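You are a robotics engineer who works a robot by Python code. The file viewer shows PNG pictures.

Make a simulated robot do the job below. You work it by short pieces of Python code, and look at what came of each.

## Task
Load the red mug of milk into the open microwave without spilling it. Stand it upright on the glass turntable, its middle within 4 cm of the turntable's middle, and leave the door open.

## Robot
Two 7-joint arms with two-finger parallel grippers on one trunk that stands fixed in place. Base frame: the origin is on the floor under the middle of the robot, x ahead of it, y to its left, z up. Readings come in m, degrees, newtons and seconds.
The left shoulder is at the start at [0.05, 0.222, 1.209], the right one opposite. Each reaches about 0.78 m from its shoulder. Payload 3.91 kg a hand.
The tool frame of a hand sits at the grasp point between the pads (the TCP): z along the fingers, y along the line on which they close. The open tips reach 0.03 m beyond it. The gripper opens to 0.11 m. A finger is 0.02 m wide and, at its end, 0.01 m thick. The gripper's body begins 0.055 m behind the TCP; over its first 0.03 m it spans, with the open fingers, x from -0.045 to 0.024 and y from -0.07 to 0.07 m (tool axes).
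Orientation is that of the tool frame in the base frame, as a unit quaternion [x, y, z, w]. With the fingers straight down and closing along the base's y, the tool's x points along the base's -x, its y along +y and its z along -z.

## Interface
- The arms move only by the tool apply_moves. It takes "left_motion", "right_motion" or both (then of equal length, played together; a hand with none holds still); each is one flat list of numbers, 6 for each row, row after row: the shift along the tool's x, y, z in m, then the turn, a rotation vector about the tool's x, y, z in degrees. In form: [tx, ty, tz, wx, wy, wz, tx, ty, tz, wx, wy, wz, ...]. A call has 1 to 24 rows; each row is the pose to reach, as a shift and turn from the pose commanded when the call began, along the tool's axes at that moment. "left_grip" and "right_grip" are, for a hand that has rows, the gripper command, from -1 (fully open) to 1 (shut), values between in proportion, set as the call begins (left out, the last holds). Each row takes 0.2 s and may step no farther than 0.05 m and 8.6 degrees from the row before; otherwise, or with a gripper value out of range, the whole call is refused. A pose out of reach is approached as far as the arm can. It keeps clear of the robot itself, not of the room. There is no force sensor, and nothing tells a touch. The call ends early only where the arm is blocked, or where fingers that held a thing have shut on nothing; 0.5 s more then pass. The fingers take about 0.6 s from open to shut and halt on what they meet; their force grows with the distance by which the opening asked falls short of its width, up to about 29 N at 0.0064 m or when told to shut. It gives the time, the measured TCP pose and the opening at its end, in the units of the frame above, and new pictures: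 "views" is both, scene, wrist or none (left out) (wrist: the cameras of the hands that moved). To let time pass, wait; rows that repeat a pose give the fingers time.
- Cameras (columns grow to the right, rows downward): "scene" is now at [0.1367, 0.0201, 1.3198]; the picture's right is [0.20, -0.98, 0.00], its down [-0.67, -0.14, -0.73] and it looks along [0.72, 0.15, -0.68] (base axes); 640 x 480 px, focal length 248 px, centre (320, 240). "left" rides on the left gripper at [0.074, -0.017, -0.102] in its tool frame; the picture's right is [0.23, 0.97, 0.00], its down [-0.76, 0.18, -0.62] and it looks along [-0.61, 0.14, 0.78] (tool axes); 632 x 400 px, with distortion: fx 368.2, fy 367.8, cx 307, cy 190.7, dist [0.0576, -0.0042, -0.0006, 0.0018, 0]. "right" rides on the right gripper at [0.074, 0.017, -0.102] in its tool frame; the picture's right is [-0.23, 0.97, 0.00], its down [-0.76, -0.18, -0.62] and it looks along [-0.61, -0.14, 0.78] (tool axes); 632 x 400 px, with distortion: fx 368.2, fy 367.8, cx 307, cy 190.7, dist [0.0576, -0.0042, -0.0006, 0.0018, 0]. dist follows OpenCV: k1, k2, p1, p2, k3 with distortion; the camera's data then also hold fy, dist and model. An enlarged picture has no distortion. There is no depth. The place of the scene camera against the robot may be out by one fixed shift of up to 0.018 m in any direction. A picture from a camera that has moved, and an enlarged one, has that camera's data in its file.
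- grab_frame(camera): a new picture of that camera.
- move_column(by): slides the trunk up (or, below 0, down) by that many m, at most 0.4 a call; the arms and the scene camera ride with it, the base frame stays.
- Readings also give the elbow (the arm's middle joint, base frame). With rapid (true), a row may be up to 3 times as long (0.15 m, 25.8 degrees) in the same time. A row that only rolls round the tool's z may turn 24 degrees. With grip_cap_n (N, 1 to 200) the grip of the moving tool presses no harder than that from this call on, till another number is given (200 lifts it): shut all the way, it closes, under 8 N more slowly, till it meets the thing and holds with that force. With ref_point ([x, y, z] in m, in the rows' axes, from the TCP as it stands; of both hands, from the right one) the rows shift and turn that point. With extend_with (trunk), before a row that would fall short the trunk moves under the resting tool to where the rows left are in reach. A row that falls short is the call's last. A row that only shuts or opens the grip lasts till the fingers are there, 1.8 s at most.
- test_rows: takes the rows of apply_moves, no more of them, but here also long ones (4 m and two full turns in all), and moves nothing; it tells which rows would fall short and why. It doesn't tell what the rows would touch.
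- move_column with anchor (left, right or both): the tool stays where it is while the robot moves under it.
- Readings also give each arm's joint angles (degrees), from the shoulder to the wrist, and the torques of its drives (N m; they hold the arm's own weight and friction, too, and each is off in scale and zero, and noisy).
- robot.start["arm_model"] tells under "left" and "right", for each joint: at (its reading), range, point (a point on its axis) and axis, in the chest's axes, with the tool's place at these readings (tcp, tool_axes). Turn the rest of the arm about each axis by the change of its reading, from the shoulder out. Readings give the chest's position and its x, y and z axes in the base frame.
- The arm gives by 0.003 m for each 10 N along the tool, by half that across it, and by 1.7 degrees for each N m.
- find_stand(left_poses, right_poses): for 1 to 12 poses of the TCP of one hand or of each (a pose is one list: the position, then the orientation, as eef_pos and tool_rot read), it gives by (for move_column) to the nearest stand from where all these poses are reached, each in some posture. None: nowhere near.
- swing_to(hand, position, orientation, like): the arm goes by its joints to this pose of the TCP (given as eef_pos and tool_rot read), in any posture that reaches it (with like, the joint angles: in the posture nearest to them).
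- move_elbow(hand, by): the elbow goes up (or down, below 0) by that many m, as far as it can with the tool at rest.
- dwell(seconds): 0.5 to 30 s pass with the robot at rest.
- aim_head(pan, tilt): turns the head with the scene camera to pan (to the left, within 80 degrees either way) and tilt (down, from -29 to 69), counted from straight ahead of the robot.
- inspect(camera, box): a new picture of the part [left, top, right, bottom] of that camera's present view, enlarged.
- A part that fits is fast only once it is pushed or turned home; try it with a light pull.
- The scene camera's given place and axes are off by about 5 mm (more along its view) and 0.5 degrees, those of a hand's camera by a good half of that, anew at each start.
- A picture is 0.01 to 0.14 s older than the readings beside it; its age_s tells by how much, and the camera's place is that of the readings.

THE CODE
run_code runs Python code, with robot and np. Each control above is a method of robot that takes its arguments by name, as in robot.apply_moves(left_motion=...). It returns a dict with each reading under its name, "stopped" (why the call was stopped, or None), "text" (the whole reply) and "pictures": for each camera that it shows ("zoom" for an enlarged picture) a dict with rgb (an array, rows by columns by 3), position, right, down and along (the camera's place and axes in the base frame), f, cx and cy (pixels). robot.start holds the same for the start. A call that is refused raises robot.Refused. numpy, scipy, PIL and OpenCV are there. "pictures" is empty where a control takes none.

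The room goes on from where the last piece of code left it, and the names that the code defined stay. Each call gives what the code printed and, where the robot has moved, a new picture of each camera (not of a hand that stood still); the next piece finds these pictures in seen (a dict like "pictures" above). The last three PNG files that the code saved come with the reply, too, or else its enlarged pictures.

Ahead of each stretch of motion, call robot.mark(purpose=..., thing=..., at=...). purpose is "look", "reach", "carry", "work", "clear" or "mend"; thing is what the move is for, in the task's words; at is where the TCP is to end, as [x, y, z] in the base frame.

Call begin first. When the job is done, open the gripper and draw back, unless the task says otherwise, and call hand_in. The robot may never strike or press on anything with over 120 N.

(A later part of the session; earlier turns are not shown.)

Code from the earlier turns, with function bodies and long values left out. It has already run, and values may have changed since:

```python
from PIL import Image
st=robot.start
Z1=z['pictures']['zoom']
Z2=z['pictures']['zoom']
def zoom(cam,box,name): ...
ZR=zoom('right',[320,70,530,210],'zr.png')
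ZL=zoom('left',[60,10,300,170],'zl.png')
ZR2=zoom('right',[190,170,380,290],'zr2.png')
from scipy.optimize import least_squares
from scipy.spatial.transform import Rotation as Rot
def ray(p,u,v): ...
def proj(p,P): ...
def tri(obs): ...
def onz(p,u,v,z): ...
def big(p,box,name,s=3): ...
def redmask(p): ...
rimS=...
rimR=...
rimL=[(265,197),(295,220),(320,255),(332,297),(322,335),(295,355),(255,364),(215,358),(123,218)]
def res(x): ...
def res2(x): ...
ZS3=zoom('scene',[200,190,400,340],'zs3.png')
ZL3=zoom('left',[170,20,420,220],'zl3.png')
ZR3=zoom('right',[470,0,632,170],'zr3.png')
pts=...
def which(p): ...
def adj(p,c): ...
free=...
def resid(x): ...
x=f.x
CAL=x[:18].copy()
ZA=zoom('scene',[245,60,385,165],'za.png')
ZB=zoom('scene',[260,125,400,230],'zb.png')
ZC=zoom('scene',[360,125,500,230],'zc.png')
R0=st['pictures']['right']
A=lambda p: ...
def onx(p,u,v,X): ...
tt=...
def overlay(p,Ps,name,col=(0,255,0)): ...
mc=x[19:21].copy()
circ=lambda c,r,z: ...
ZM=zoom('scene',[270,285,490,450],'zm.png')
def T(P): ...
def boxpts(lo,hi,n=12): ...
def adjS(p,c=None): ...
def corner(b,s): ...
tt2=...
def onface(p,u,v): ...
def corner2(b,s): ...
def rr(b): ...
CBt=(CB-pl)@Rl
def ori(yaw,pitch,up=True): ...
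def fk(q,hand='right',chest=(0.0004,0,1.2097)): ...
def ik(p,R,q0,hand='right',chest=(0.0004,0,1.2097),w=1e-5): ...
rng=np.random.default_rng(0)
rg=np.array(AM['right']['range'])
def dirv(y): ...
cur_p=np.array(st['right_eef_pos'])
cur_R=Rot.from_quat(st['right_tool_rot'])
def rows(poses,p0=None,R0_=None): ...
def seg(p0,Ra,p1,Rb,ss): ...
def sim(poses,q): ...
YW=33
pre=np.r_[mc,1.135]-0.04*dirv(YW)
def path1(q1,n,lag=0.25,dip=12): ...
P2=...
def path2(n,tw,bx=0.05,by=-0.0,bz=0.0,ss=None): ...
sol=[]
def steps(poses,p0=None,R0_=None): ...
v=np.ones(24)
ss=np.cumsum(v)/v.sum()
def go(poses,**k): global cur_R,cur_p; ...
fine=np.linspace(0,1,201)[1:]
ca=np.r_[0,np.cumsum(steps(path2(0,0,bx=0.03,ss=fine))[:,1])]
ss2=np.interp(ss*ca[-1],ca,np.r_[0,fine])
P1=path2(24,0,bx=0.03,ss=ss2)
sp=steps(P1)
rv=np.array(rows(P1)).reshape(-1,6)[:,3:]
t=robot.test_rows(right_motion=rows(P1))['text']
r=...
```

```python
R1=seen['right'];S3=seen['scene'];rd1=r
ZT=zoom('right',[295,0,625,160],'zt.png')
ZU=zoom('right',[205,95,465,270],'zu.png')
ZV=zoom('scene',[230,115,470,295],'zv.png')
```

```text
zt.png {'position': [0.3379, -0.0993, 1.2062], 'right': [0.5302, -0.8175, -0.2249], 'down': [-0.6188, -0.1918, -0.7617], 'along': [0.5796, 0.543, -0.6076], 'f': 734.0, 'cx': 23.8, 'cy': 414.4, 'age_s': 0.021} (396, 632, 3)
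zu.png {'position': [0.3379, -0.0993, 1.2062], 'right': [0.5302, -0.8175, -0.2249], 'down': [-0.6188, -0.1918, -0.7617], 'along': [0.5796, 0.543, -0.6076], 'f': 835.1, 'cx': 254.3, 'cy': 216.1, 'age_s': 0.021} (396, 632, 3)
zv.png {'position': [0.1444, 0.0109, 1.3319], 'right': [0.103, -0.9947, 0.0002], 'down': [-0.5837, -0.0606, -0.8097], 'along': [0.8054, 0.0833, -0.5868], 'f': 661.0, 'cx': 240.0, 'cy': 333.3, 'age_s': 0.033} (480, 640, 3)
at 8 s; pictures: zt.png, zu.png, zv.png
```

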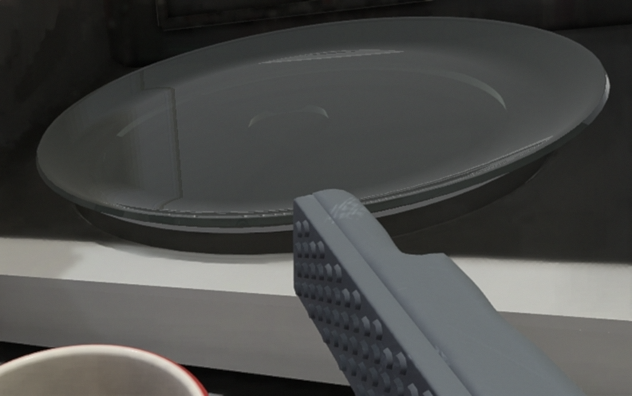

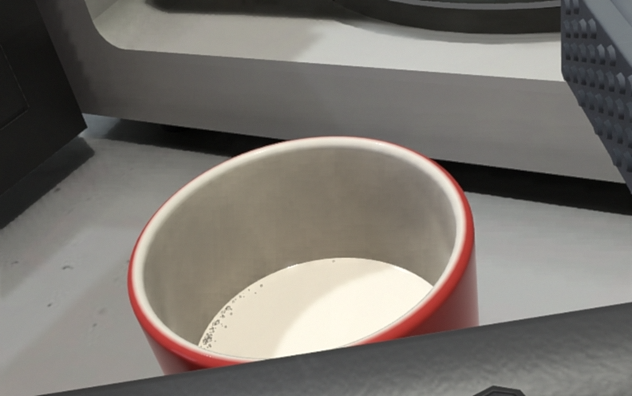

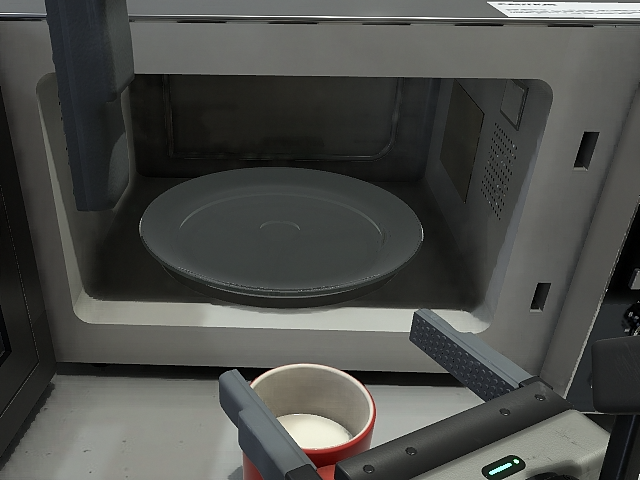

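```python
def camid(p):
    pos=np.array(p['position'])
    if pos[0]<0.16: return 0
    return 1 if (pos[1]>0.09 and pos[2]>1.35) else 2
def adj2(p,c):
    i=camid(p);q=dict(p);M=np.c_[p['right'],p['down'],p['along']]
    q['position']=np.array(p['position'])+M@c[6*i:6*i+3]+(c[18:21] if i==0 else 0)
    M2=M@Rot.from_rotvec(c[6*i+3:6*i+6]).as_matrix()
    q['right'],q['down'],q['along']=M2.T
    return q
pts['D']=pts['D'][:2]+[(ZU,67,267)];pts['H']=pts['H'][:3]+[(ZU,15,262)]
rimU=[(128,280),(138,238),(165,203),(205,173),(260,148),(330,136),(385,143),(430,160),(462,190),(474,228),(462,268),(135,310),(160,342)]
rimV=[(252,380),(275,367),(305,363),(340,370),(366,388),(376,410)]
ttT=[(37,155),(50,122),(95,91),(160,62),(240,38),(330,22),(420,16),(500,21),(565,36),(600,60),(607,85),(580,120),(510,157),(430,187),(280,215),(200,218),(130,211),(75,194),(45,175)]
ttV=[(139,228),(150,202),(185,181),(230,170),(280,167),(335,172),(385,188),(415,211),(423,236),(405,262),(360,283),(290,292),(230,288),(180,271),(150,249)]
hubs=[(ZT,249,125),(ZT,262,114),(ZT,285,107),(ZT,310,105),(ZT,327,114),(ZB,440,181),(ZB,452,172),(ZB,476,169),(ZB,500,175),(ZB,512,187),(ZV,260,227),(ZV,280,221),(ZV,299,229),(ZM,288,236),(ZM,310,230),(ZM,334,244)]
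rings=[(ZT,118,136),(ZT,150,113),(ZT,420,68),(ZT,470,77),(ZT,506,106),(ZB,297,175),(ZB,325,146),(ZB,380,127),(ZB,460,120),(ZB,550,132),(ZB,620,160),(ZM,205,210),(ZM,250,190),(ZM,310,187),(ZM,380,206),(ZM,425,240)]
lines={'bot':[(ZB,78,395),(ZB,400,424),(ZC,150,442),(ZC,472,471),(ZL3,363,357),(ZL3,0,307),(ZR2,314,218),(ZR2,630,153),(ZU,85,113),(ZU,285,139),(ZU,440,159),(ZU,620,181),(ZV,58,361),(ZV,440,373)],
'sill':[(ZB,145,332),(ZB,630,371),(ZC,360,386),(ZL3,0,351),(ZL3,310,389),(ZR2,440,256),(ZR2,630,219),(ZM,90,373),(ZM,300,404),(ZM,570,444),(ZU,130,49),(ZU,555,80),(ZT,0,274),(ZT,290,295),(ZT,630,320),(ZV,95,323),(ZV,405,331)],
'top':[(ZM,80,84),(ZM,205,93),(ZM,555,117),(ZA,170,158),(ZA,630,176),(Z1,480,94),(ZV,135,74),(ZV,530,79)]}
def resid2(x):
    c=x[:21];zc=x[21];m=x[22:26];tb=x[26:30];hb=x[30:32];rn=x[32:34];fx,fy,zb,zs,zt=x[34:39];j=39
    cache={}
    def a(p):
        if id(p) not in cache: cache[id(p)]=adj2(p,c)
        return cache[id(p)]
    r=list(c[0:3]/0.004)+list(c[3:6]/np.radians(.4))+list(c[18:21]/0.009)
    for i in(1,2): r+=list(c[6*i:6*i+3]/0.0025)+list(c[6*i+3:6*i+6]/np.radians(.25))
    for k,o in pts.items():
        P=np.array([x[j],x[j+1],zc]);j+=2
        for p,u,v in o: r+=list((proj(a(p),P)[0]-[u,v])/(1.5 if k!='S' else 5))
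    for k,o in free.items():
        P=x[j:j+3];j+=3
        for p,u,v in o: r+=list((proj(a(p),P)[0]-[u,v])/2)
    def cres(p,u,v,cc,z,rad,sd):
        g=lambda u,v:np.hypot(*(onz(a(p),u,v,z)[:2]-cc))-rad
        e=g(u,v);return e/np.hypot(g(u+1,v)-e,g(u,v+1)-e)/sd
    for p,pp in ((Z2,rimS),(ZR,rimR),(ZL,rimL),(ZU,rimU),(ZV,rimV)):
        for u,v in pp: r.append(cres(p,u,v,m[:2],m[2],m[3],2))
    for p,u,v in tt+[(ZM,*q) for q in tt2]+[(ZT,*q) for q in ttT]+[(ZV,*q) for q in ttV]: r.append(cres(p,u,v,tb[:2],tb[2],tb[3],2))
    for p,u,v in hubs: r.append(cres(p,u,v,tb[:2],hb[0],hb[1],2))
    for p,u,v in rings: r.append(cres(p,u,v,tb[:2],rn[0],rn[1],2))
    dl=np.array([-np.sin(fy),np.cos(fy),0])
    for k,z in(('bot',zb),('sill',zs),('top',zt)):
        for p,u,v in lines[k]:
            o,d=ray(a(p),u,v);n=np.cross(dl,np.array([fx,0,z])-o);n/=np.linalg.norm(n);r.append(n@d*p['f']/1.5)
    return np.array(r)
y0=np.r_[np.zeros(18),CAL[:3],x[18:23],[.727,.022,1.07,.13],[1.06,.018],[1.062,.09],[.5755,.054,1.009,1.049,1.239],x[23:]]
f=least_squares(resid2,y0,loss='soft_l1',x_scale=0.01,max_nfev=25);y=f.x;sd=np.sqrt(np.diag(np.linalg.inv(f.jac.T@f.jac)))
np.set_printoptions(precision=4)
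print(y[:18].reshape(3,6),y[18:21])
for n,sl in dict(zc=slice(21,22),mug=slice(22,26),table=slice(26,30),hub=slice(30,32),ring=slice(32,34),face=slice(34,39)).items(): print(n,y[sl],sd[sl])
print(np.round(f.fun,1));C2=y[:21].copy()
```

```text
[[ 0.0004 -0.007   0.0004  0.0125  0.0037 -0.0001]
 [ 0.0018  0.0025  0.0014 -0.004   0.0019 -0.0003]
 [ 0.0018  0.0001 -0.0027  0.0007  0.0009 -0.0009]] [ 0.0013 -0.0049  0.0093]
zc [0.9907] [0.0026]
mug [ 0.4521 -0.0054  1.0834  0.0404] [0.0021 0.0008 0.0021 0.0003]
table [0.7367 0.0255 1.0693 0.1339] [0.0046 0.0011 0.0025 0.0012]
hub [1.0578 0.0195] [0.0026 0.0006]
ring [1.0527 0.1   ] [0.0027 0.0013]
face [0.5812 0.0562 1.0089 1.0488 1.2404] [0.0032 0.0032 0.0028 0.0026 0.002 ]
[ 0.1 -1.8  0.1  1.8  0.5 -0.   0.1 -0.5  1.   0.7  1.   0.6 -0.9  0.4 -0.1  0.7  0.1 -1.1  0.2  0.2 -0.2  0.2 -0.1  0.2 -0.1  0.3 -0.3 -0.2 -0.2
  0.4 -0.1  0.2  0.1 -0.1 -0.5  0.5  0.5 -0.1  0.1 -0.5  0.2 -0.2 -0.1  0.1 -0.2  0.1 -0.1 -0.1  0.1 -0.1  0.1 -0.4 -0.1 -0.4 -0.  -0.7  1.1  0.
  0.5 -0.3  0.1  0.2 -0.   2.2  0.1  2.7  0.  -0.5  0.   0.1 -0.  -0.5  0.1  0.2  0.3  0.2  0.1  0.1  0.2  0.1  0.1  0.4  0.7  0.4  0.2 -0.2 -0.3
 -0.2 -0.1 -0.2 -0.2 -0.1 -0.1 -0.3 -0.2  0.5  0.1  0.3 -0.  -0.3 -0.1  0.3  0.8  0.2 -0.   0.1 -0.2  0.  -0.3  0.1  0.4  0.5  0.1 -0.4 -0.   0.8
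  0.4  0.2  0.3  0.3 -0.1  0.3 -0.1 -0.7 -0.1  0.9 -0.2 -0.4 -0.5  0.1 -0.1  0.3 -0.1 -0.3  0.2  0.3 -0.7 -0.2  0.1  0.4 -0.9 -0.4 -0.1  0.1  0.1
  0.   0.  -0.2 -0.2  0.5  0.2 -0.4 -0.5 -0.2  0.4  0.5  0.1 -0.4 -1.  -0.8  0.3  0.3 -1.4 -1.5 -0.3 -0.1 -1.3 -0.6  0.2 -0.3 -0.5 -0.   0.4 -0.4
 -0.8 -0.6  0.2  0.6  0.1 -0.7 -1.1 -0.4 -0.7  0.3  0.9 -0.4 -0.4  0.   0.1  0.  -0.4 -0.2 -0.1  0.7 -0.2 -1.5 -0.1  1.   1.2  0.7 -0.2  0.5  0.7
  0.4  0.2  0.   0.   0.5  0.7  0.6  0.6  0.1  0.3  0.4  1.2  0.6  0.2  0.1 -0.2  0.1  0.6  0.2 -0.3 -0.3  0.1 -0.   0.5  0.1 -0.3 -0.2 -0.1 -0.1
 -0.3 -0.1  0.1 -0.4  0.6  0.2 -0.7  0.2 -0.2 -0.2 -0.2 -0.2  0.4  0.1  0.4  0.6 -0.1  0.5  0.5  0.  -0.   0.   0.7  0.5 -0.2 -0.5 -0.2 -0.  -0.6
 -0.4  0.2  0.9 -0.1 -0.4 -1.1  0.   0.1 -0.5  0.1  0.3  0.5 -0.2  0.1  0.   0.1  0.3 -0.2 -0.4  0.2  0.3 -0.1 -0.2 -0.1 -0.3  0.3  0. ]
at 8 s; pictures: none, as the robot has not moved
```

```python
B=lambda p:adj2(p,C2)
mc=y[22:24].copy();tc=y[26:28].copy()
for ang in (198,199,200):
    hd=dirv(ang);n=np.cross([0,0,1],hd);out=[]
    for p,u,v in [(ZL,176,110),(ZL,178,72),(ZL,197,55),(ZL,225,68),(ZL,156,85),(ZL,165,55),(ZL,195,40),(Z2,311,280),(Z2,335,320),(Z2,340,370),(Z2,333,415),(ZR,236,185),(ZR,197,105)]:
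        o,d=ray(B(p),u,v);P=o+d*((np.r_[mc,0]-o)@n)/(d@n);out.append([(P-np.r_[mc,0])@hd,P[2]])
    print(ang,np.round(np.array(out).T,3))
cur_p=cur_p+[0,-0.001,0]
gp=np.r_[mc,1.055]-0.025*dirv(YW)
def ease(n): 
    s=np.linspace(0,1,n+1)[1:];return 0.5-0.5*np.cos(np.pi*s)
def bez(ctrl,s):
    c=[np.array(a,float) for a in ctrl]
    while len(c)>1: c=[a+(b-a)*s for a,b in zip(c,c[1:])]
    return c[0]
mid=np.r_[mc,1.058]-0.042*dirv(YW)
Pg=[(bez([cur_p,mid,gp],s),ori(YW,0)) for s in ease(8)]
print(robot.test_rows(right_motion=rows(Pg))['text'])
robot.mark(purpose='reach',thing='red mug',at=gp.tolist())
r=go(Pg)
```

```text
198 [[0.061 0.071 0.072 0.061 0.072 0.078 0.076 0.042 0.061 0.071 0.074 0.053 0.084]
 [1.072 1.061 1.041 1.021 1.079 1.065 1.039 1.067 1.072 1.063 1.047 1.084 1.072]]
199 [[0.061 0.07  0.071 0.06  0.072 0.078 0.076 0.04  0.059 0.069 0.072 0.045 0.073]
 [1.07  1.058 1.039 1.019 1.077 1.063 1.036 1.065 1.069 1.06  1.044 1.072 1.052]]
200 [[0.06  0.07  0.07  0.06  0.071 0.077 0.075 0.039 0.057 0.067 0.069 0.04  0.065]
 [1.068 1.056 1.036 1.017 1.074 1.06  1.033 1.064 1.067 1.057 1.041 1.063 1.036]]
every row is in reach
stopped None
clock: 9.8
left_eef_pos: [0.3207, 0.1208, 1.3027]
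left_tool_rot: [0.0, 1.0, 0.0, 0.0]
left_opening: 0.1102
left_joint angles: [-31.2, 146.7, 74.2, 100.8, -39.5, 99.9, -115.1]
left_joint torques: [7.9, 1.12, 4.61, -3.86, 0.02, -0.01, 0.02]
left_elbow: [0.1882, 0.3716, 1.4273]
right_eef_pos: [0.431, -0.0172, 1.0519]
right_tool_rot: [0.678, 0.201, 0.678, -0.2]
right_opening: 0.11
right_joint angles: [18.6, 31.8, -51.2, 129.0, -23.2, -37.8, -126.1]
right_joint torques: [7.21, 0.41, 3.27, 4.16, -0.45, 0.66, 0.04]
right_elbow: [0.1422, -0.3661, 0.967]
right joints allow a turn about the tool's z of: [120.0, -130.0]
trunk travel left (down, up): [-0.451, 0.032]
chest position: [0.0004, -0.0, 1.2096]
chest axes: [[1.0, 0.0, 0.0], [0.0, 1.0, 0.0], [0.0, 0.0, 1.0]]
head pan, tilt: [5.9, 35.9]
at 10 s; pictures: scene, right
```

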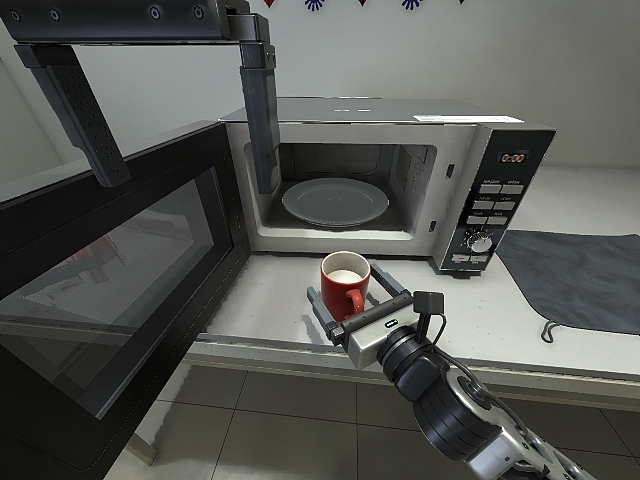

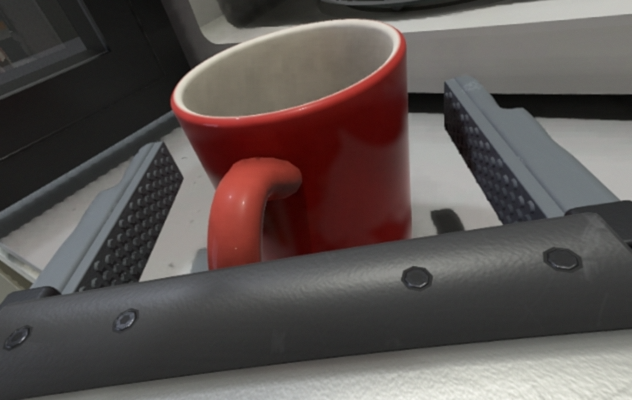

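```python
R2=seen['right'];rd2=r
print('fk',fk(r['right_joint angles'],chest=r['chest position'])[0],'cmd',cur_p,'prev',fk(rd1['right_joint angles'],chest=r['chest position'])[0],pre)
ZW=zoom('right',[130,0,490,280],'zw.png')
ZX=zoom('scene',[290,240,450,380],'zx.png')
def intool(p,rd):
    Rr=Rot.from_quat(rd['right_tool_rot']);return Rr.inv().apply(np.array(p['position'])-rd['right_eef_pos'])
print(intool(R0,st),intool(R1,rd1),intool(R2,rd2))
for p,rd in((R0,st),(R1,rd1),(R2,rd2)):
    P,RR,_=fk(rd['right_joint angles'],chest=rd['chest position']);print(RR.T@(np.array(p['position'])-P))
overlay(B(ZW),[circ(mc,.0404,1.0834),circ(mc,.039,.9907),boxpts([-.01,.055,-.055],[.01,.065,.03])@RR.T+P,boxpts([-.01,-.065,-.055],[.01,-.055,.03])@RR.T+P,boxpts([.0239,-.07,-.0551],[.024,.07,-.055])@RR.T+P],'o.png');
```

```text
fk [ 0.4314 -0.0184  1.0549] cmd [ 0.4311 -0.019   1.055 ] prev [ 0.4142 -0.0302  1.135 ] [ 0.4145 -0.0295  1.135 ]
zw.png {'position': [0.3552, -0.0866, 1.126], 'right': [0.5315, -0.8166, -0.2252], 'down': [-0.6195, -0.1934, -0.7609], 'along': [0.5777, 0.5439, -0.6086], 'f': 526.0, 'cx': 312.4, 'cy': 268.4, 'age_s': 0.043} (396, 632, 3)
zx.png {'position': [0.1444, 0.0108, 1.3319], 'right': [0.103, -0.9947, 0.0], 'down': [-0.5836, -0.0605, -0.8098], 'along': [0.8055, 0.0834, -0.5867], 'f': 849.8, 'cx': 148.6, 'cy': -0.0, 'age_s': 0.022} (480, 640, 3)
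[ 0.0734  0.016  -0.1005] [ 0.0712  0.0157 -0.1015] [ 0.074   0.0171 -0.1014]
[ 0.0737  0.0164 -0.1001]
[ 0.071   0.0167 -0.1017]
[ 0.0711  0.0159 -0.101 ]
at 10 s; pictures: zw.png, zx.png, o.png
```

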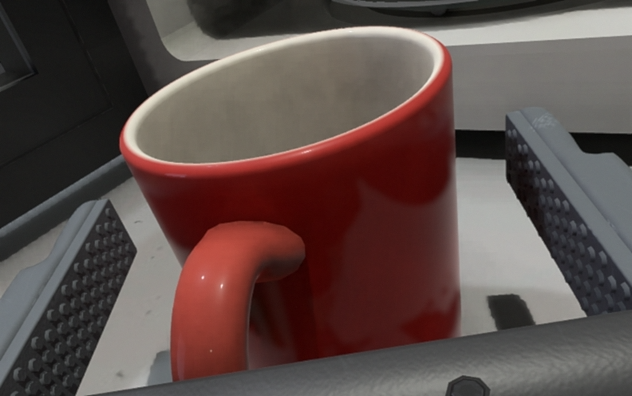

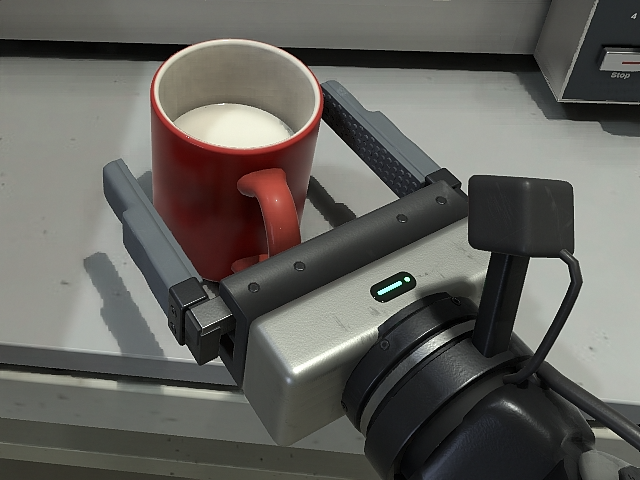

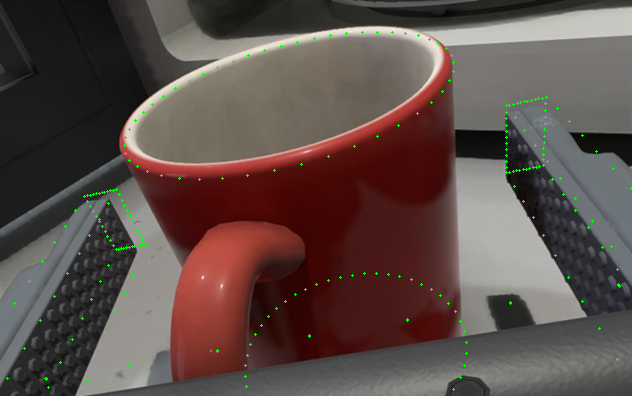

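```python
rimW=[(119,145),(128,117),(160,89),(215,63),(280,41),(350,28),(400,27),(435,37),(452,58)]
rimX=[(150,95),(160,66),(190,46),(235,38),(280,46),(310,68),(324,100),(314,130),(285,150),(245,156),(200,148),(165,125)]
sideW=[(130,170),(180,260),(455,120),(459,280)]
sideX=[(152,150),(153,200),(318,140),(307,195)]
for nm,o in dict(ltip=[(ZW,108,199),(ZX,120,159)],rtip=[(ZW,506,113),(ZX,324,85)],screw=[(ZW,467,390),(ZX,402,218)]).items():
    Q,e=tri([(B(p),u,v) for p,u,v in o]);print(nm,RR.T@(Q-P),e)
def rs(m):
    r=[]
    for p,pp in((ZW,rimW),(ZX,rimX)):
        for u,v in pp:
            g=lambda u,v:np.hypot(*(onz(B(p),u,v,m[2])[:2]-m[:2]))-m[3]
            e=g(u,v);r.append(e/np.hypot(g(u+1,v)-e,g(u,v+1)-e)/3)
    for p,pp in((ZW,sideW[::2]),(ZX,sideX[::2])):
        for u,v in pp:
            o,d=ray(B(p),u,v);d2=d[:2]/np.linalg.norm(d[:2]);w=m[:2]-o[:2];r.append((abs(d2[0]*w[1]-d2[1]*w[0])-m[3]+.0004)/.0004)
    return r
f=least_squares(rs,np.r_[mc,1.083,.04]);print(f.x,RR.T@(f.x[:3]-P),np.round(f.fun,1))
# handle outer surface from both views' silhouettes (vertical part)
def line2(p,u,v): o,d=ray(B(p),u,v);return o[:2],d[:2]/np.linalg.norm(d[:2])
Ls=[line2(ZW,171,360),line2(ZW,248,360),line2(ZX,269,235),line2(ZX,300,230)]
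def rh(h): return [abs(d[0]*(h[1]-o[1])-d[1]*(h[0]-o[0]))-h[2] for o,d in Ls]
g=least_squares(rh,np.r_[mc+0.07*dirv(199)[:2],.007]);print(g.x,g.fun,RR.T@(np.r_[g.x[:2],1.05]-P))
```

```text
ltip [ 0.008  -0.0581  0.0287] [0.0001, 0.0001]
rtip [0.0103 0.0539 0.0253] [0.0002, 0.0002]
screw [ 0.0206  0.0243 -0.0646] [0.0, 0.0]
[ 0.4503 -0.0059  1.0852  0.0402] [ 0.0303 -0.0001  0.0227] [-0.5  0.2  0.5 -0.1  0.   0.2  0.5  0.1  0.1  0.4 -0.  -0.3 -0.   0.5 -0.2 -0.6  0.2  0.8  0.7  0.7  0.4  0.3  0.7 -0.6 -1. ]
[ 0.3888 -0.0277  0.006 ] [-0.0002 -0.0002  0.0001  0.0002] [-0.0048 -0.0155 -0.0408]
at 10 s; pictures: none, as the robot has not moved
```

```python
gp2=cur_p+cur_R.apply([0,0.001,0.0025])
robot.mark(purpose='reach',thing='red mug',at=gp2.tolist())
r=go([(gp2,cur_R)]*2,right_grip=1,grip_cap_n=30);rd3=r
```

```text
stopped None
clock: 10.7
left_eef_pos: [0.3205, 0.1207, 1.3028]
left_tool_rot: [0.0, 1.0, 0.0, 0.0]
left_opening: 0.1102
left_joint angles: [-31.2, 146.7, 74.2, 100.8, -39.5, 99.9, -115.1]
left_joint torques: [7.86, 1.05, 4.6, -4.01, 0.0, 0.0, 0.03]
left_elbow: [0.1882, 0.3716, 1.4273]
right_eef_pos: [0.4332, -0.0178, 1.055]
right_tool_rot: [0.678, 0.201, 0.678, -0.201]
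right_opening: 0.0785
right_joint angles: [19.2, 31.8, -51.2, 128.7, -22.6, -37.6, -126.0]
right_joint torques: [7.22, 0.98, 3.98, 4.09, -0.65, 0.53, 0.07]
right_elbow: [0.1479, -0.3662, 0.964]
right joints allow a turn about the tool's z of: [120.0, -130.0]
trunk travel left (down, up): [-0.451, 0.032]
chest position: [0.0002, -0.0, 1.2096]
chest axes: [[1.0, 0.0, 0.0002], [0.0, 1.0, 0.0], [-0.0002, 0.0, 1.0]]
head pan, tilt: [5.9, 35.9]
at 11 s; pictures: scene, right
```

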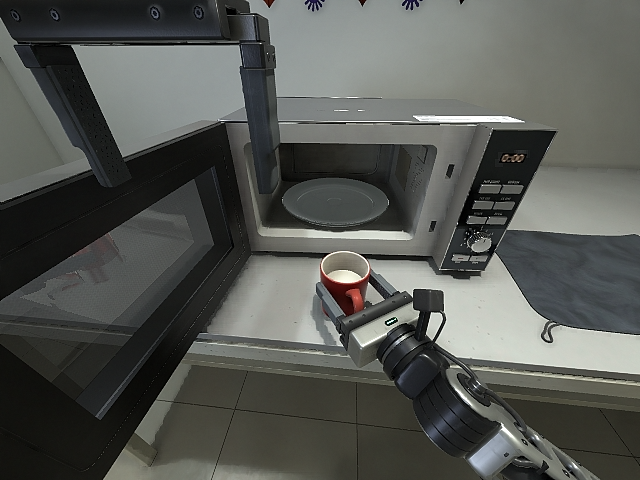

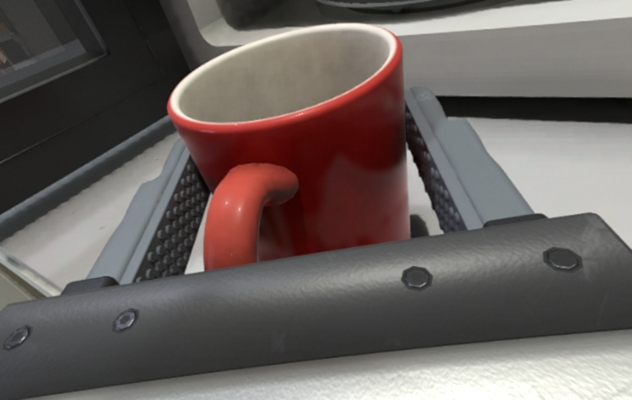

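```python
R3=seen['right']
D=0.021; YI=13
m0=cur_p+D*dirv(YW); m1=np.array([0.525,-0.004,1.146])
Pc=[]
for s in ease(12):
    m=bez([m0,m0+[0,0,0.06],m1-[0.05,0,0],m1],s);yw=YW+(YI-YW)*s**1.3
    Pc.append((m-D*dirv(yw),ori(yw,0)))
fin=np.r_[tc,1.124]-D*dirv(YI)
t=robot.test_rows(right_motion=rows(Pc+[(fin,ori(YI,0))]))['text'];print(t,steps(Pc).max(0))
if 'every row' in t:
    robot.mark(purpose='carry',thing='red mug',at=fin.tolist())
    r=go(Pc);rd4=r
```

```text
every row is in reach [0.016  2.8333]
stopped None
clock: 13.6
left_eef_pos: [0.3211, 0.1207, 1.3026]
left_tool_rot: [0.0, 1.0, 0.0, 0.0]
left_opening: 0.1102
left_joint angles: [-31.2, 146.7, 74.1, 100.8, -39.5, 99.8, -115.0]
left_joint torques: [7.6, 0.61, 4.64, -3.9, 0.02, 0.0, 0.03]
left_elbow: [0.1882, 0.3716, 1.4273]
right_eef_pos: [0.5056, -0.008, 1.1446]
right_tool_rot: [0.701, 0.081, 0.704, -0.08]
right_opening: 0.0785
right_joint angles: [35.4, 12.0, -49.1, 120.3, -24.8, -65.3, -132.9]
right_joint torques: [12.49, -3.09, 4.52, 4.82, -1.26, 1.31, 0.02]
right_elbow: [0.2293, -0.2671, 0.9749]
right joints allow a turn about the tool's z of: [60.0, -150.0]
trunk travel left (down, up): [-0.451, 0.032]
chest position: [0.0008, -0.0, 1.21]
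chest axes: [[1.0, 0.0, -0.0004], [0.0, 1.0, 0.0], [0.0004, 0.0, 1.0]]
head pan, tilt: [5.9, 35.9]
at 14 s; pictures: scene, right
```

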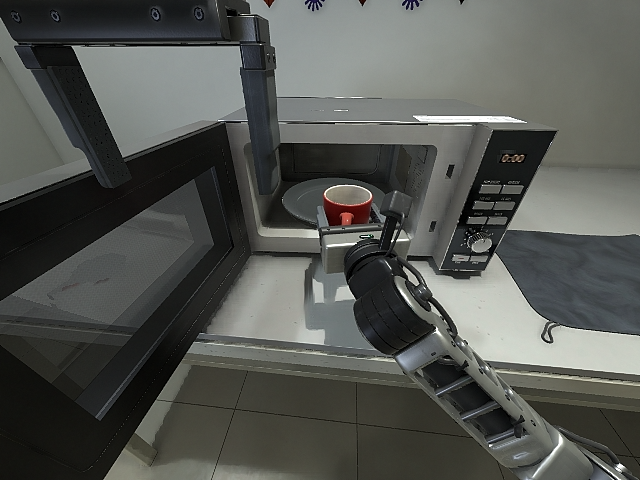

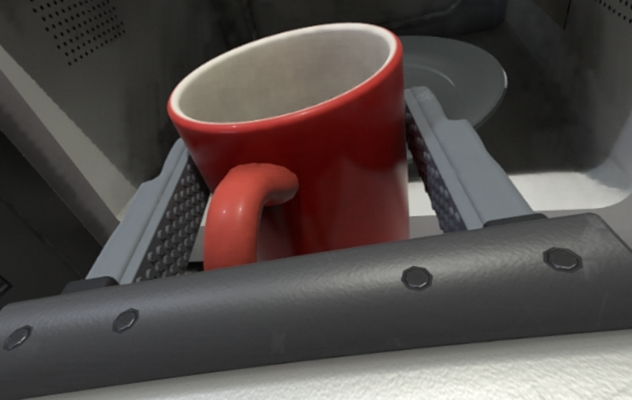

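```python
S4=seen['scene'];R4=seen['right']
ZY=zoom('scene',[300,165,440,270],'zy.png')
Lnow=robot.grab_frame(camera='left')['pictures']['left'];Image.fromarray(Lnow['rgb']).save('l.png')
q=np.array(rd4['right_joint angles'])
for s in np.linspace(0,1,7):
    q,e=ik(cur_p+s*(fin-cur_p),cur_R.as_matrix(),q);ps=fk(q)[2]
    arm=np.vstack([ps[3]+np.linspace(0,1,40)[:,None]*(ps[5]-ps[3])])
    print(np.round(q),ps[3],[round(float(np.hypot(np.maximum(ex-arm[:,0],0),np.maximum(arm[:,2]-.99,0)).min()),3) for ex in(.345,.368)])
for zz in(.99,.98,.97,.96,.95): print(zz,[onz(B(p),u,v,zz)[0].round(3) for p,u,v in[(ZS3,320,363),(ZS3,320,402),(ZR3,250,90),(ZR3,250,58),(ZL3,400,43),(ZL3,400,22)]])
```

```text
zy.png {'position': [0.1448, 0.0108, 1.3323], 'right': [0.1031, -0.9947, 0.0], 'down': [-0.5839, -0.0605, -0.8095], 'along': [0.8052, 0.0835, -0.5871], 'f': 1133.1, 'cx': 91.4, 'cy': 342.9, 'age_s': 0.033} (480, 640, 3)
[  35.   12.  -49.  121.  -25.  -66. -133.] [ 0.2317 -0.2689  0.9775] [0.095, 0.115]
[  38.   11.  -48.  113.  -23.  -61. -132.] [ 0.2441 -0.2631  0.9866] [0.08, 0.099]
[  41.    9.  -47.  104.  -22.  -56. -130.] [ 0.2568 -0.255   0.9969] [0.069, 0.086]
[  45.    7.  -46.   95.  -22.  -50. -129.] [ 0.2696 -0.2445  1.0087] [0.062, 0.077]
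[  48.    5.  -46.   85.  -22.  -45. -127.] [ 0.2826 -0.2314  1.0227] [0.06, 0.072]
[  53.    1.  -45.   73.  -23.  -38. -125.] [ 0.2954 -0.2151  1.0397] [0.066, 0.075]
[  57.   -3.  -43.   60.  -26.  -31. -122.] [ 0.3077 -0.1939  1.0616] [0.079, 0.085]
0.99 [np.float64(0.36), np.float64(0.339), np.float64(0.361), np.float64(0.346), np.float64(0.363), np.float64(0.352)]
0.98 [np.float64(0.366), np.float64(0.344), np.float64(0.365), np.float64(0.349), np.float64(0.366), np.float64(0.355)]
0.97 [np.float64(0.373), np.float64(0.35), np.float64(0.369), np.float64(0.353), np.float64(0.368), np.float64(0.357)]
0.96 [np.float64(0.379), np.float64(0.356), np.float64(0.373), np.float64(0.357), np.float64(0.371), np.float64(0.36)]
0.95 [np.float64(0.385), np.float64(0.362), np.float64(0.377), np.float64(0.36), np.float64(0.374), np.float64(0.362)]
at 14 s; pictures: zy.png, l.png
```

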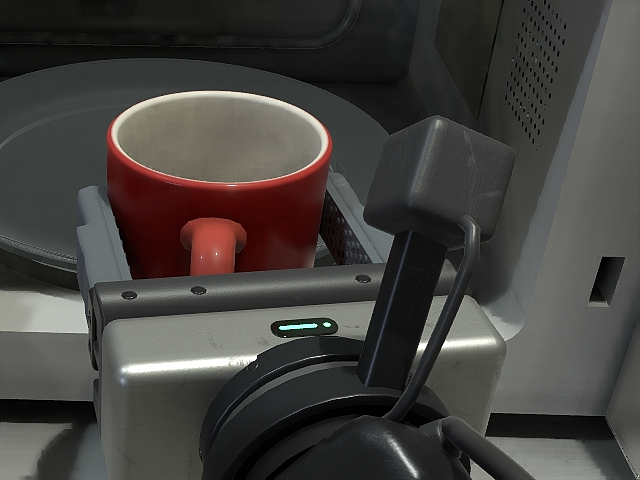

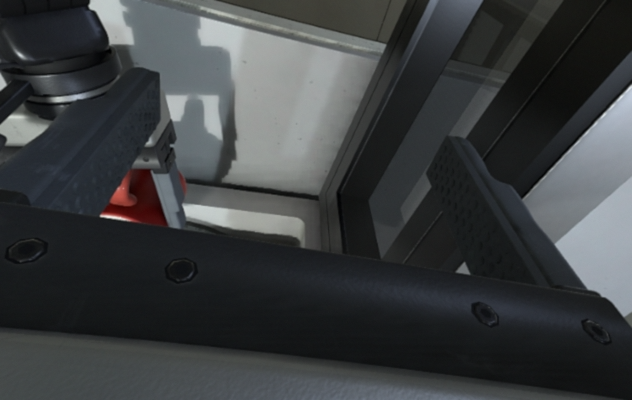

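```python
P4,RR4,_=fk(rd4['right_joint angles'],chest=rd4['chest position']);print(P4,RR4[:,2],cur_p)
CBr=CBt*[1,-1,1]
ed=np.vstack([CBr[i]+np.linspace(0,1,10)[:,None]*(CBr[j]-CBr[i]) for i in range(8) for j in range(i) if bin(i^j).count('1')==1])
overlay(B(ZY),[cur_R.apply(ed)+rd4['right_eef_pos'],circ(m1[:2],.0402,1.1446+.0303)],'o.png')
overlay(B(ZX),[ed@RR.T+P,boxpts([-.045,-.055,-.1],[.024,.055,-.055])@RR.T+P],'o2.png')
robot.mark(purpose='carry',thing='red mug',at=fin.tolist())
r=robot.move_elbow(hand='right',by=0.08);print(r['text']);rd5=r
```

```text
[ 0.5061 -0.0084  1.1457] [0.9741 0.2262 0.0048] [ 0.5045 -0.0087  1.146 ]
clock: 14.8
left_eef_pos: [0.3196, 0.1211, 1.3008]
left_tool_rot: [0.0, 1.0, 0.0, 0.0]
left_opening: 0.1102
left_joint angles: [-31.2, 146.7, 74.2, 100.7, -39.5, 99.9, -115.1]
left_joint torques: [8.33, 1.61, 4.84, -4.22, 0.08, 0.09, -0.02]
left_elbow: [0.1869, 0.3701, 1.4302]
right_eef_pos: [0.5054, -0.0077, 1.1445]
right_tool_rot: [0.703, 0.08, 0.702, -0.08]
right_opening: 0.0785
right_joint angles: [56.7, 23.9, -70.1, 120.4, -19.4, -74.8, -109.4]
right_joint torques: [13.44, -1.06, 7.14, 3.16, -1.8, 0.64, 0.0]
right_elbow: [0.2884, -0.3257, 1.0624]
trunk travel left (down, up): [-0.451, 0.032]
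chest position: [0.0002, -0.0006, 1.2079]
chest axes: [[1.0, 0.0, -0.0006], [0.0, 1.0, 0.0], [0.0006, 0.0, 1.0]]
head pan, tilt: [5.9, 35.9]
at 15 s; pictures: scene, right, o.png, o2.png
```

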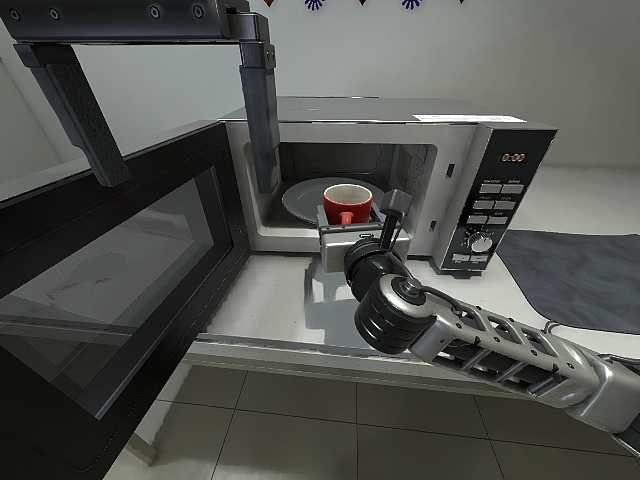

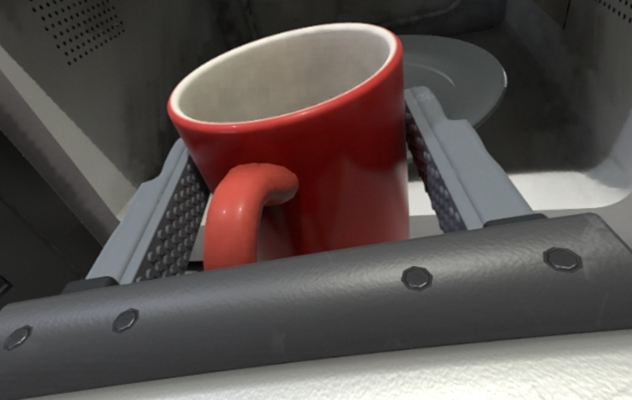

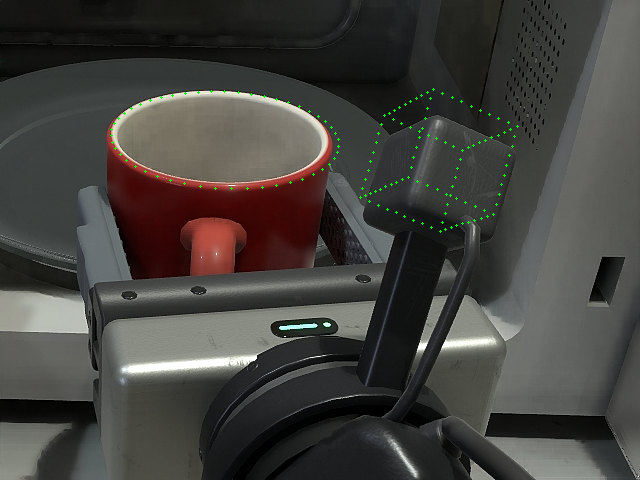

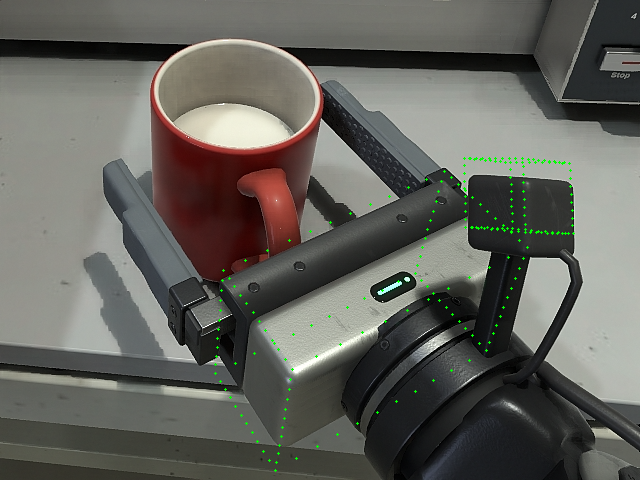

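```python
m2=np.array([0.734,0.025,1.132])
Pi=[]
for s in ease(14):
    m=m1+s*(m2-m1)
    m[2]=np.interp(m[0],[0.525,0.60,0.635,0.685,0.734],[1.146,1.146,1.143,1.135,1.132])
    Pi.append((m-D*dirv(YI),ori(YI,0)))
t=robot.test_rows(right_motion=rows(Pi))['text'];print(t,steps(Pi).max(0))
if 'every row' in t:
    robot.mark(purpose='carry',thing='red mug',at=(np.r_[m2[:2],1.124]-D*dirv(YI)).tolist())
    r=go(Pi);rd6=r
    print(fk(r['right_joint angles'],chest=r['chest position'])[0],cur_p)
    ZZ=zoom('scene',[270,130,420,242],'zz.png')
```

```text
every row is in reach [0.0237 0.    ]
stopped None
clock: 18.7
left_eef_pos: [0.3196, 0.121, 1.301]
left_tool_rot: [0.0, 1.0, 0.0, 0.0]
left_opening: 0.1102
left_joint angles: [-31.2, 146.7, 74.2, 100.7, -39.4, 99.9, -115.1]
left_joint torques: [7.84, 1.15, 4.62, -3.92, 0.02, -0.01, 0.04]
left_elbow: [0.1887, 0.3681, 1.4277]
right_eef_pos: [0.7126, 0.0218, 1.132]
right_tool_rot: [0.702, 0.081, 0.703, -0.08]
right_opening: 0.0785
right_joint angles: [68.8, 5.2, -67.2, 61.4, -19.8, -37.7, -101.3]
right_joint torques: [19.23, -2.02, 6.09, 3.72, -1.15, 0.3, 0.0]
right_elbow: [0.3324, -0.2307, 1.1096]
right joints allow a turn about the tool's z of: [130.0, -130.0]
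trunk travel left (down, up): [-0.451, 0.032]
chest position: [0.0002, -0.0006, 1.208]
chest axes: [[1.0, 0.0, -0.0006], [0.0, 1.0, 0.0], [0.0006, 0.0, 1.0]]
head pan, tilt: [5.9, 35.9]
[0.7134 0.0206 1.1322] [0.7135 0.0203 1.132 ]
zz.png {'position': [0.145, 0.0108, 1.3313], 'right': [0.103, -0.9947, 0.0], 'down': [-0.5841, -0.0605, -0.8094], 'along': [0.8051, 0.0834, -0.5872], 'f': 1057.6, 'cx': 213.3, 'cy': 470.4, 'age_s': 0.031} (480, 640, 3)
at 19 s; pictures: scene, right, zz.png
```

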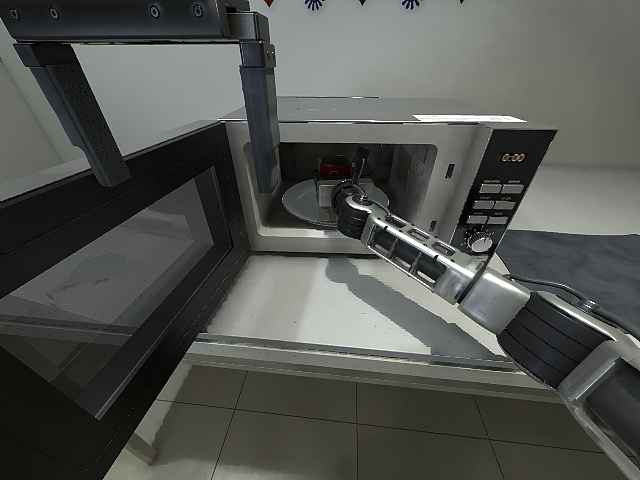

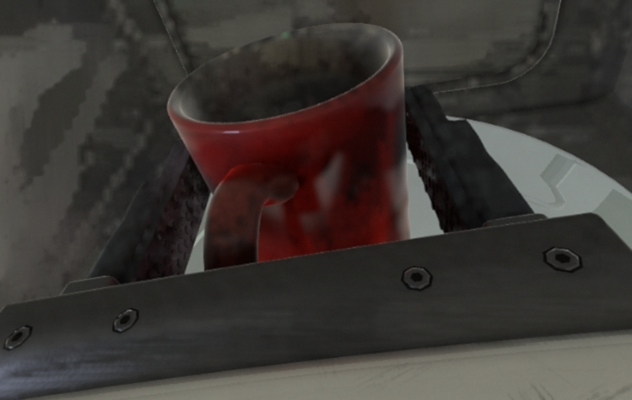

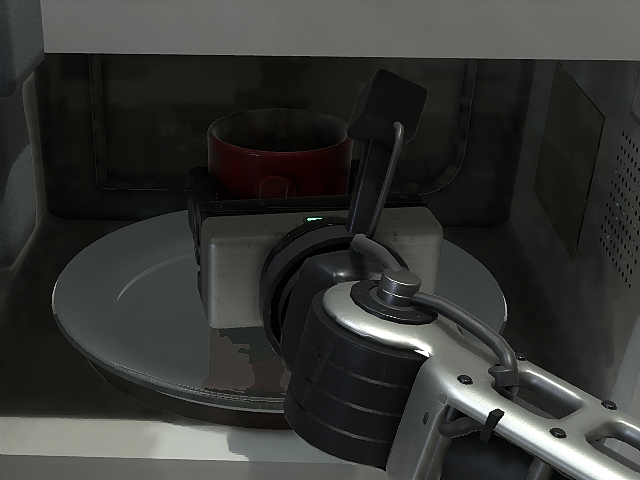

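```python
def mom(r):
    q=r['right_joint angles'];t=r['right_joint torques'];return np.array([t[4]/np.sin(np.radians(q[5])),t[5]])
print([np.round(np.linalg.norm(mom(a)),2) for a in(rd1,rd2,rd3,rd4,rd5,rd6)])
p0=cur_p.copy()
r=go([(p0-[0,0,0.009*s],cur_R) for s in ease(4)]);rd7=r
print(mom(r),fk(r['right_joint angles'],chest=r['chest position'])[0],cur_p)
```

```text
[np.float64(1.04), np.float64(0.99), np.float64(1.19), np.float64(1.91), np.float64(1.97), np.float64(1.9)]
stopped None
clock: 19.7
left_eef_pos: [0.3192, 0.1209, 1.3012]
left_tool_rot: [0.0, 1.0, 0.0, 0.0]
left_opening: 0.1102
left_joint angles: [-31.1, 146.7, 74.2, 100.7, -39.4, 99.9, -115.1]
left_joint torques: [7.72, 1.22, 4.55, -3.79, -0.02, -0.04, 0.05]
left_elbow: [0.1887, 0.3681, 1.4277]
right_eef_pos: [0.7126, 0.0217, 1.1248]
right_tool_rot: [0.701, 0.081, 0.704, -0.08]
right_opening: 0.0785
right_joint angles: [67.9, 5.1, -67.1, 61.0, -21.5, -37.1, -100.1]
right_joint torques: [16.01, -2.16, 5.25, 3.1, -0.88, 0.37, 0.12]
right_elbow: [0.3293, -0.2297, 1.1031]
right joints allow a turn about the tool's z of: [130.0, -130.0]
trunk travel left (down, up): [-0.451, 0.032]
chest position: [-0.0001, -0.0007, 1.2081]
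chest axes: [[1.0, 0.0, -0.0002], [0.0, 1.0, 0.0001], [0.0002, -0.0001, 1.0]]
head pan, tilt: [5.9, 35.9]
[1.4589 0.37  ] [0.7129 0.0204 1.1247] [0.7135 0.0203 1.123 ]
at 20 s; pictures: scene, right
```

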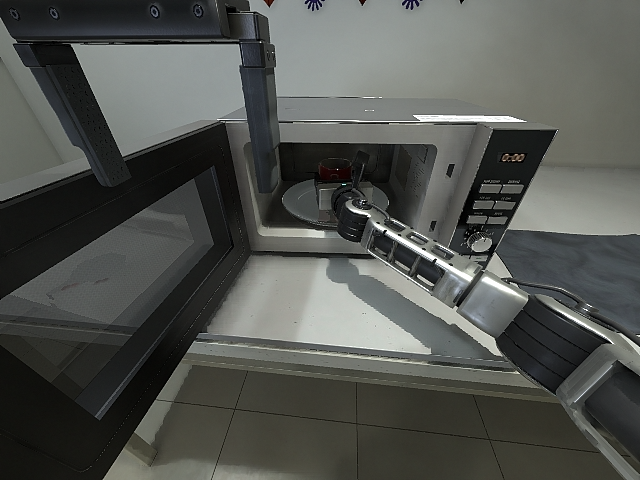

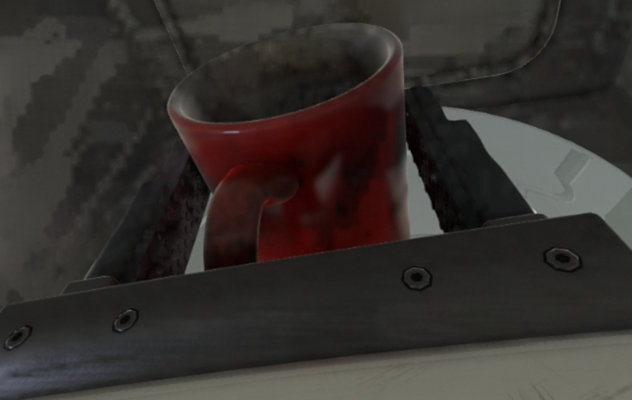

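```python
R7=seen['right']
p0=cur_p.copy()
r=go([(p0-[0,0,0.003*s],cur_R) for s in ease(2)]);rd8=r
print(mom(r),fk(r['right_joint angles'],chest=r['chest position'])[0],cur_p)
```

```text
stopped None
clock: 20.2
left_eef_pos: [0.3192, 0.1211, 1.3024]
left_tool_rot: [0.0, 1.0, 0.0, 0.0]
left_opening: 0.1102
left_joint angles: [-31.2, 146.7, 74.2, 100.7, -39.5, 99.9, -115.1]
left_joint torques: [7.68, 0.75, 4.55, -3.84, 0.02, -0.05, 0.02]
left_elbow: [0.1889, 0.3702, 1.4279]
right_eef_pos: [0.7125, 0.0216, 1.1248]
right_tool_rot: [0.701, 0.08, 0.704, -0.08]
right_opening: 0.0785
right_joint angles: [67.8, 5.0, -67.0, 60.9, -21.9, -36.9, -99.8]
right_joint torques: [12.52, -1.04, 3.96, 1.33, -0.4, 0.08, 0.03]
right_elbow: [0.3293, -0.2297, 1.1031]
right joints allow a turn about the tool's z of: [130.0, -140.0]
trunk travel left (down, up): [-0.451, 0.032]
chest position: [0.0003, 0.0003, 1.2078]
chest axes: [[1.0, 0.0, 0.0004], [0.0, 1.0, -0.0001], [-0.0004, 0.0001, 1.0]]
head pan, tilt: [5.9, 35.9]
[0.6662 0.08  ] [0.7132 0.0221 1.1244] [0.7135 0.0203 1.12  ]
at 20 s; pictures: scene, right
```

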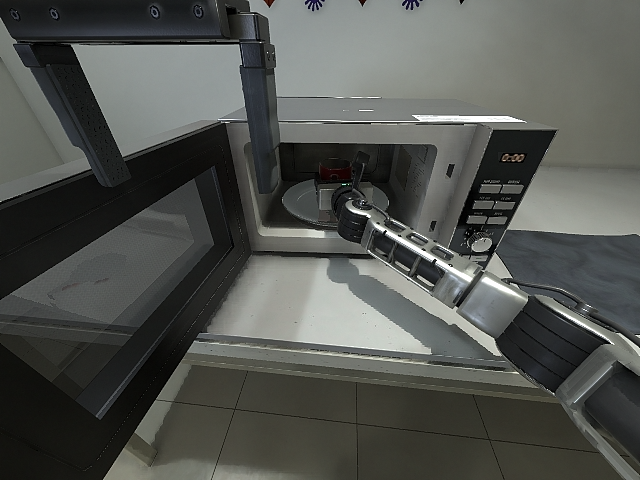

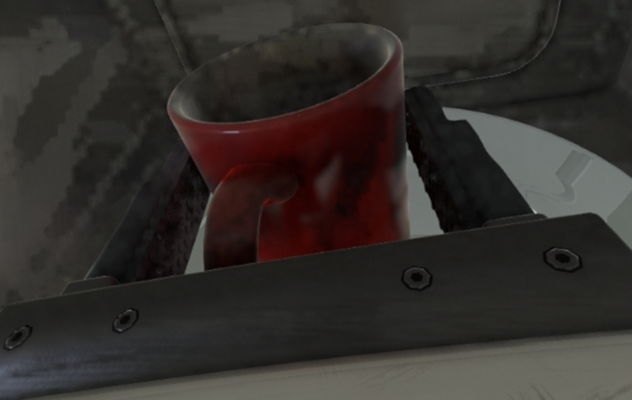

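```python
out=cur_p-0.225*dirv(YI);out[2]=1.128
Pb=[(np.r_[(cur_p+s*(out-cur_p))[:2],min(1.128,1.125+0.06*s)],cur_R) for s in ease(10)]
t=robot.test_rows(right_motion=rows(Pb))['text'];print(t)
robot.mark(purpose='clear',thing='red mug',at=out.tolist())
r=go([(cur_p+[0,0,0.003],cur_R)],right_grip=-1)
if r['right_opening']>0.1 and 'every row' in t:
    r=go(Pb);rd9=r
    ZE=zoom('scene',[260,130,420,250],'ze.png')
```

```text
every row is in reach
stopped None
clock: 21.6
left_eef_pos: [0.3196, 0.121, 1.3024]
left_tool_rot: [0.0, 1.0, 0.0, 0.0]
left_opening: 0.1102
left_joint angles: [-31.1, 146.7, 74.2, 100.7, -39.5, 99.9, -115.1]
left_joint torques: [7.89, 1.29, 4.62, -3.96, -0.01, -0.01, 0.03]
left_elbow: [0.1898, 0.3685, 1.4275]
right_eef_pos: [0.7132, 0.02, 1.123]
right_tool_rot: [0.703, 0.082, 0.701, -0.082]
right_opening: 0.1095
right_joint angles: [67.9, 5.3, -67.2, 61.1, -21.0, -37.0, -100.3]
right_joint torques: [15.32, -1.63, 4.76, 2.65, -0.7, 0.24, 0.06]
right_elbow: [0.3272, -0.2321, 1.1023]
right joints allow a turn about the tool's z of: [130.0, -140.0]
trunk travel left (down, up): [-0.451, 0.032]
chest position: [0.0007, 0.0002, 1.2077]
chest axes: [[1.0, 0.0, 0.0], [0.0, 1.0, 0.0], [0.0, 0.0, 1.0]]
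head pan, tilt: [5.9, 35.9]
stopped None
clock: 24.1
left_eef_pos: [0.3197, 0.121, 1.3024]
left_tool_rot: [0.0, 1.0, 0.0, 0.0]
left_opening: 0.1102
left_joint angles: [-31.1, 146.7, 74.2, 100.7, -39.4, 99.9, -115.1]
left_joint torques: [8.01, 1.37, 4.64, -3.8, 0.0, -0.01, 0.04]
left_elbow: [0.1898, 0.3685, 1.4275]
right_eef_pos: [0.4955, -0.0301, 1.1277]
right_tool_rot: [0.703, 0.082, 0.701, -0.081]
right_opening: 0.1095
right_joint angles: [53.0, 28.5, -70.0, 124.0, -21.6, -73.3, -108.3]
right_joint torques: [10.26, -0.39, 5.15, 2.47, -0.93, 0.24, 0.09]
right_elbow: [0.2695, -0.3462, 1.0515]
right joints allow a turn about the tool's z of: [140.0, -140.0]
trunk travel left (down, up): [-0.451, 0.032]
chest position: [0.0007, 0.0002, 1.2077]
chest axes: [[1.0, 0.0, -0.0001], [0.0, 1.0, 0.0], [0.0001, 0.0, 1.0]]
head pan, tilt: [5.9, 35.9]
ze.png {'position': [0.1444, 0.0108, 1.3314], 'right': [0.103, -0.9947, 0.0], 'down': [-0.5837, -0.0605, -0.8097], 'along': [0.8054, 0.0834, -0.5868], 'f': 991.5, 'cx': 240.0, 'cy': 440.0, 'age_s': 0.03} (480, 640, 3)
at 24 s; pictures: scene, right, ze.png
```

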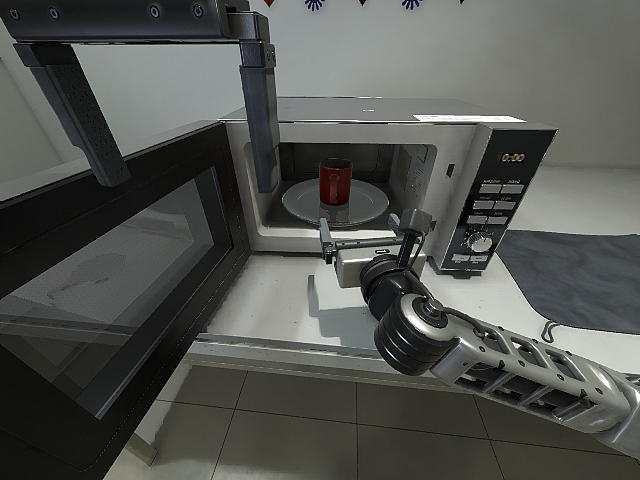

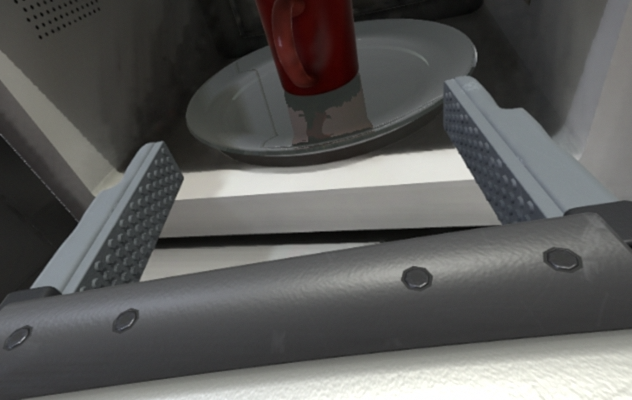

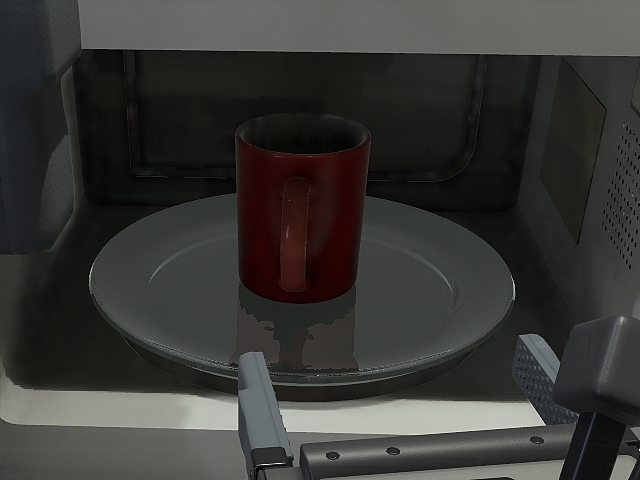

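```python
def fitc(p,pp,z):
    Q=np.array([onz(B(p),u,v,z)[:2] for u,v in pp]);return least_squares(lambda c:np.hypot(*(Q-c[:2]).T)-c[2],np.r_[Q.mean(0),.05]).x
a=fitc(ZE,[(235,133),(255,118),(300,111),(350,119),(371,136),(355,151),(305,158),(255,149)],1.155)
b=fitc(ZE,[(89,280),(110,240),(170,208),(230,194),(380,198),(450,222),(500,258),(514,295),(480,341),(400,370),(310,378),(200,365),(120,327)],1.0693)
print(a,b,'offset',np.linalg.norm(a[:2]-b[:2]))
Image.fromarray(np.hstack([S3['rgb'],seen['scene']['rgb']])).save('cmp.png')
```

```text
[0.739  0.0267 0.0413] [0.7349 0.0255 0.1343] offset 0.004213151217270997
at 24 s; pictures: cmp.png
```

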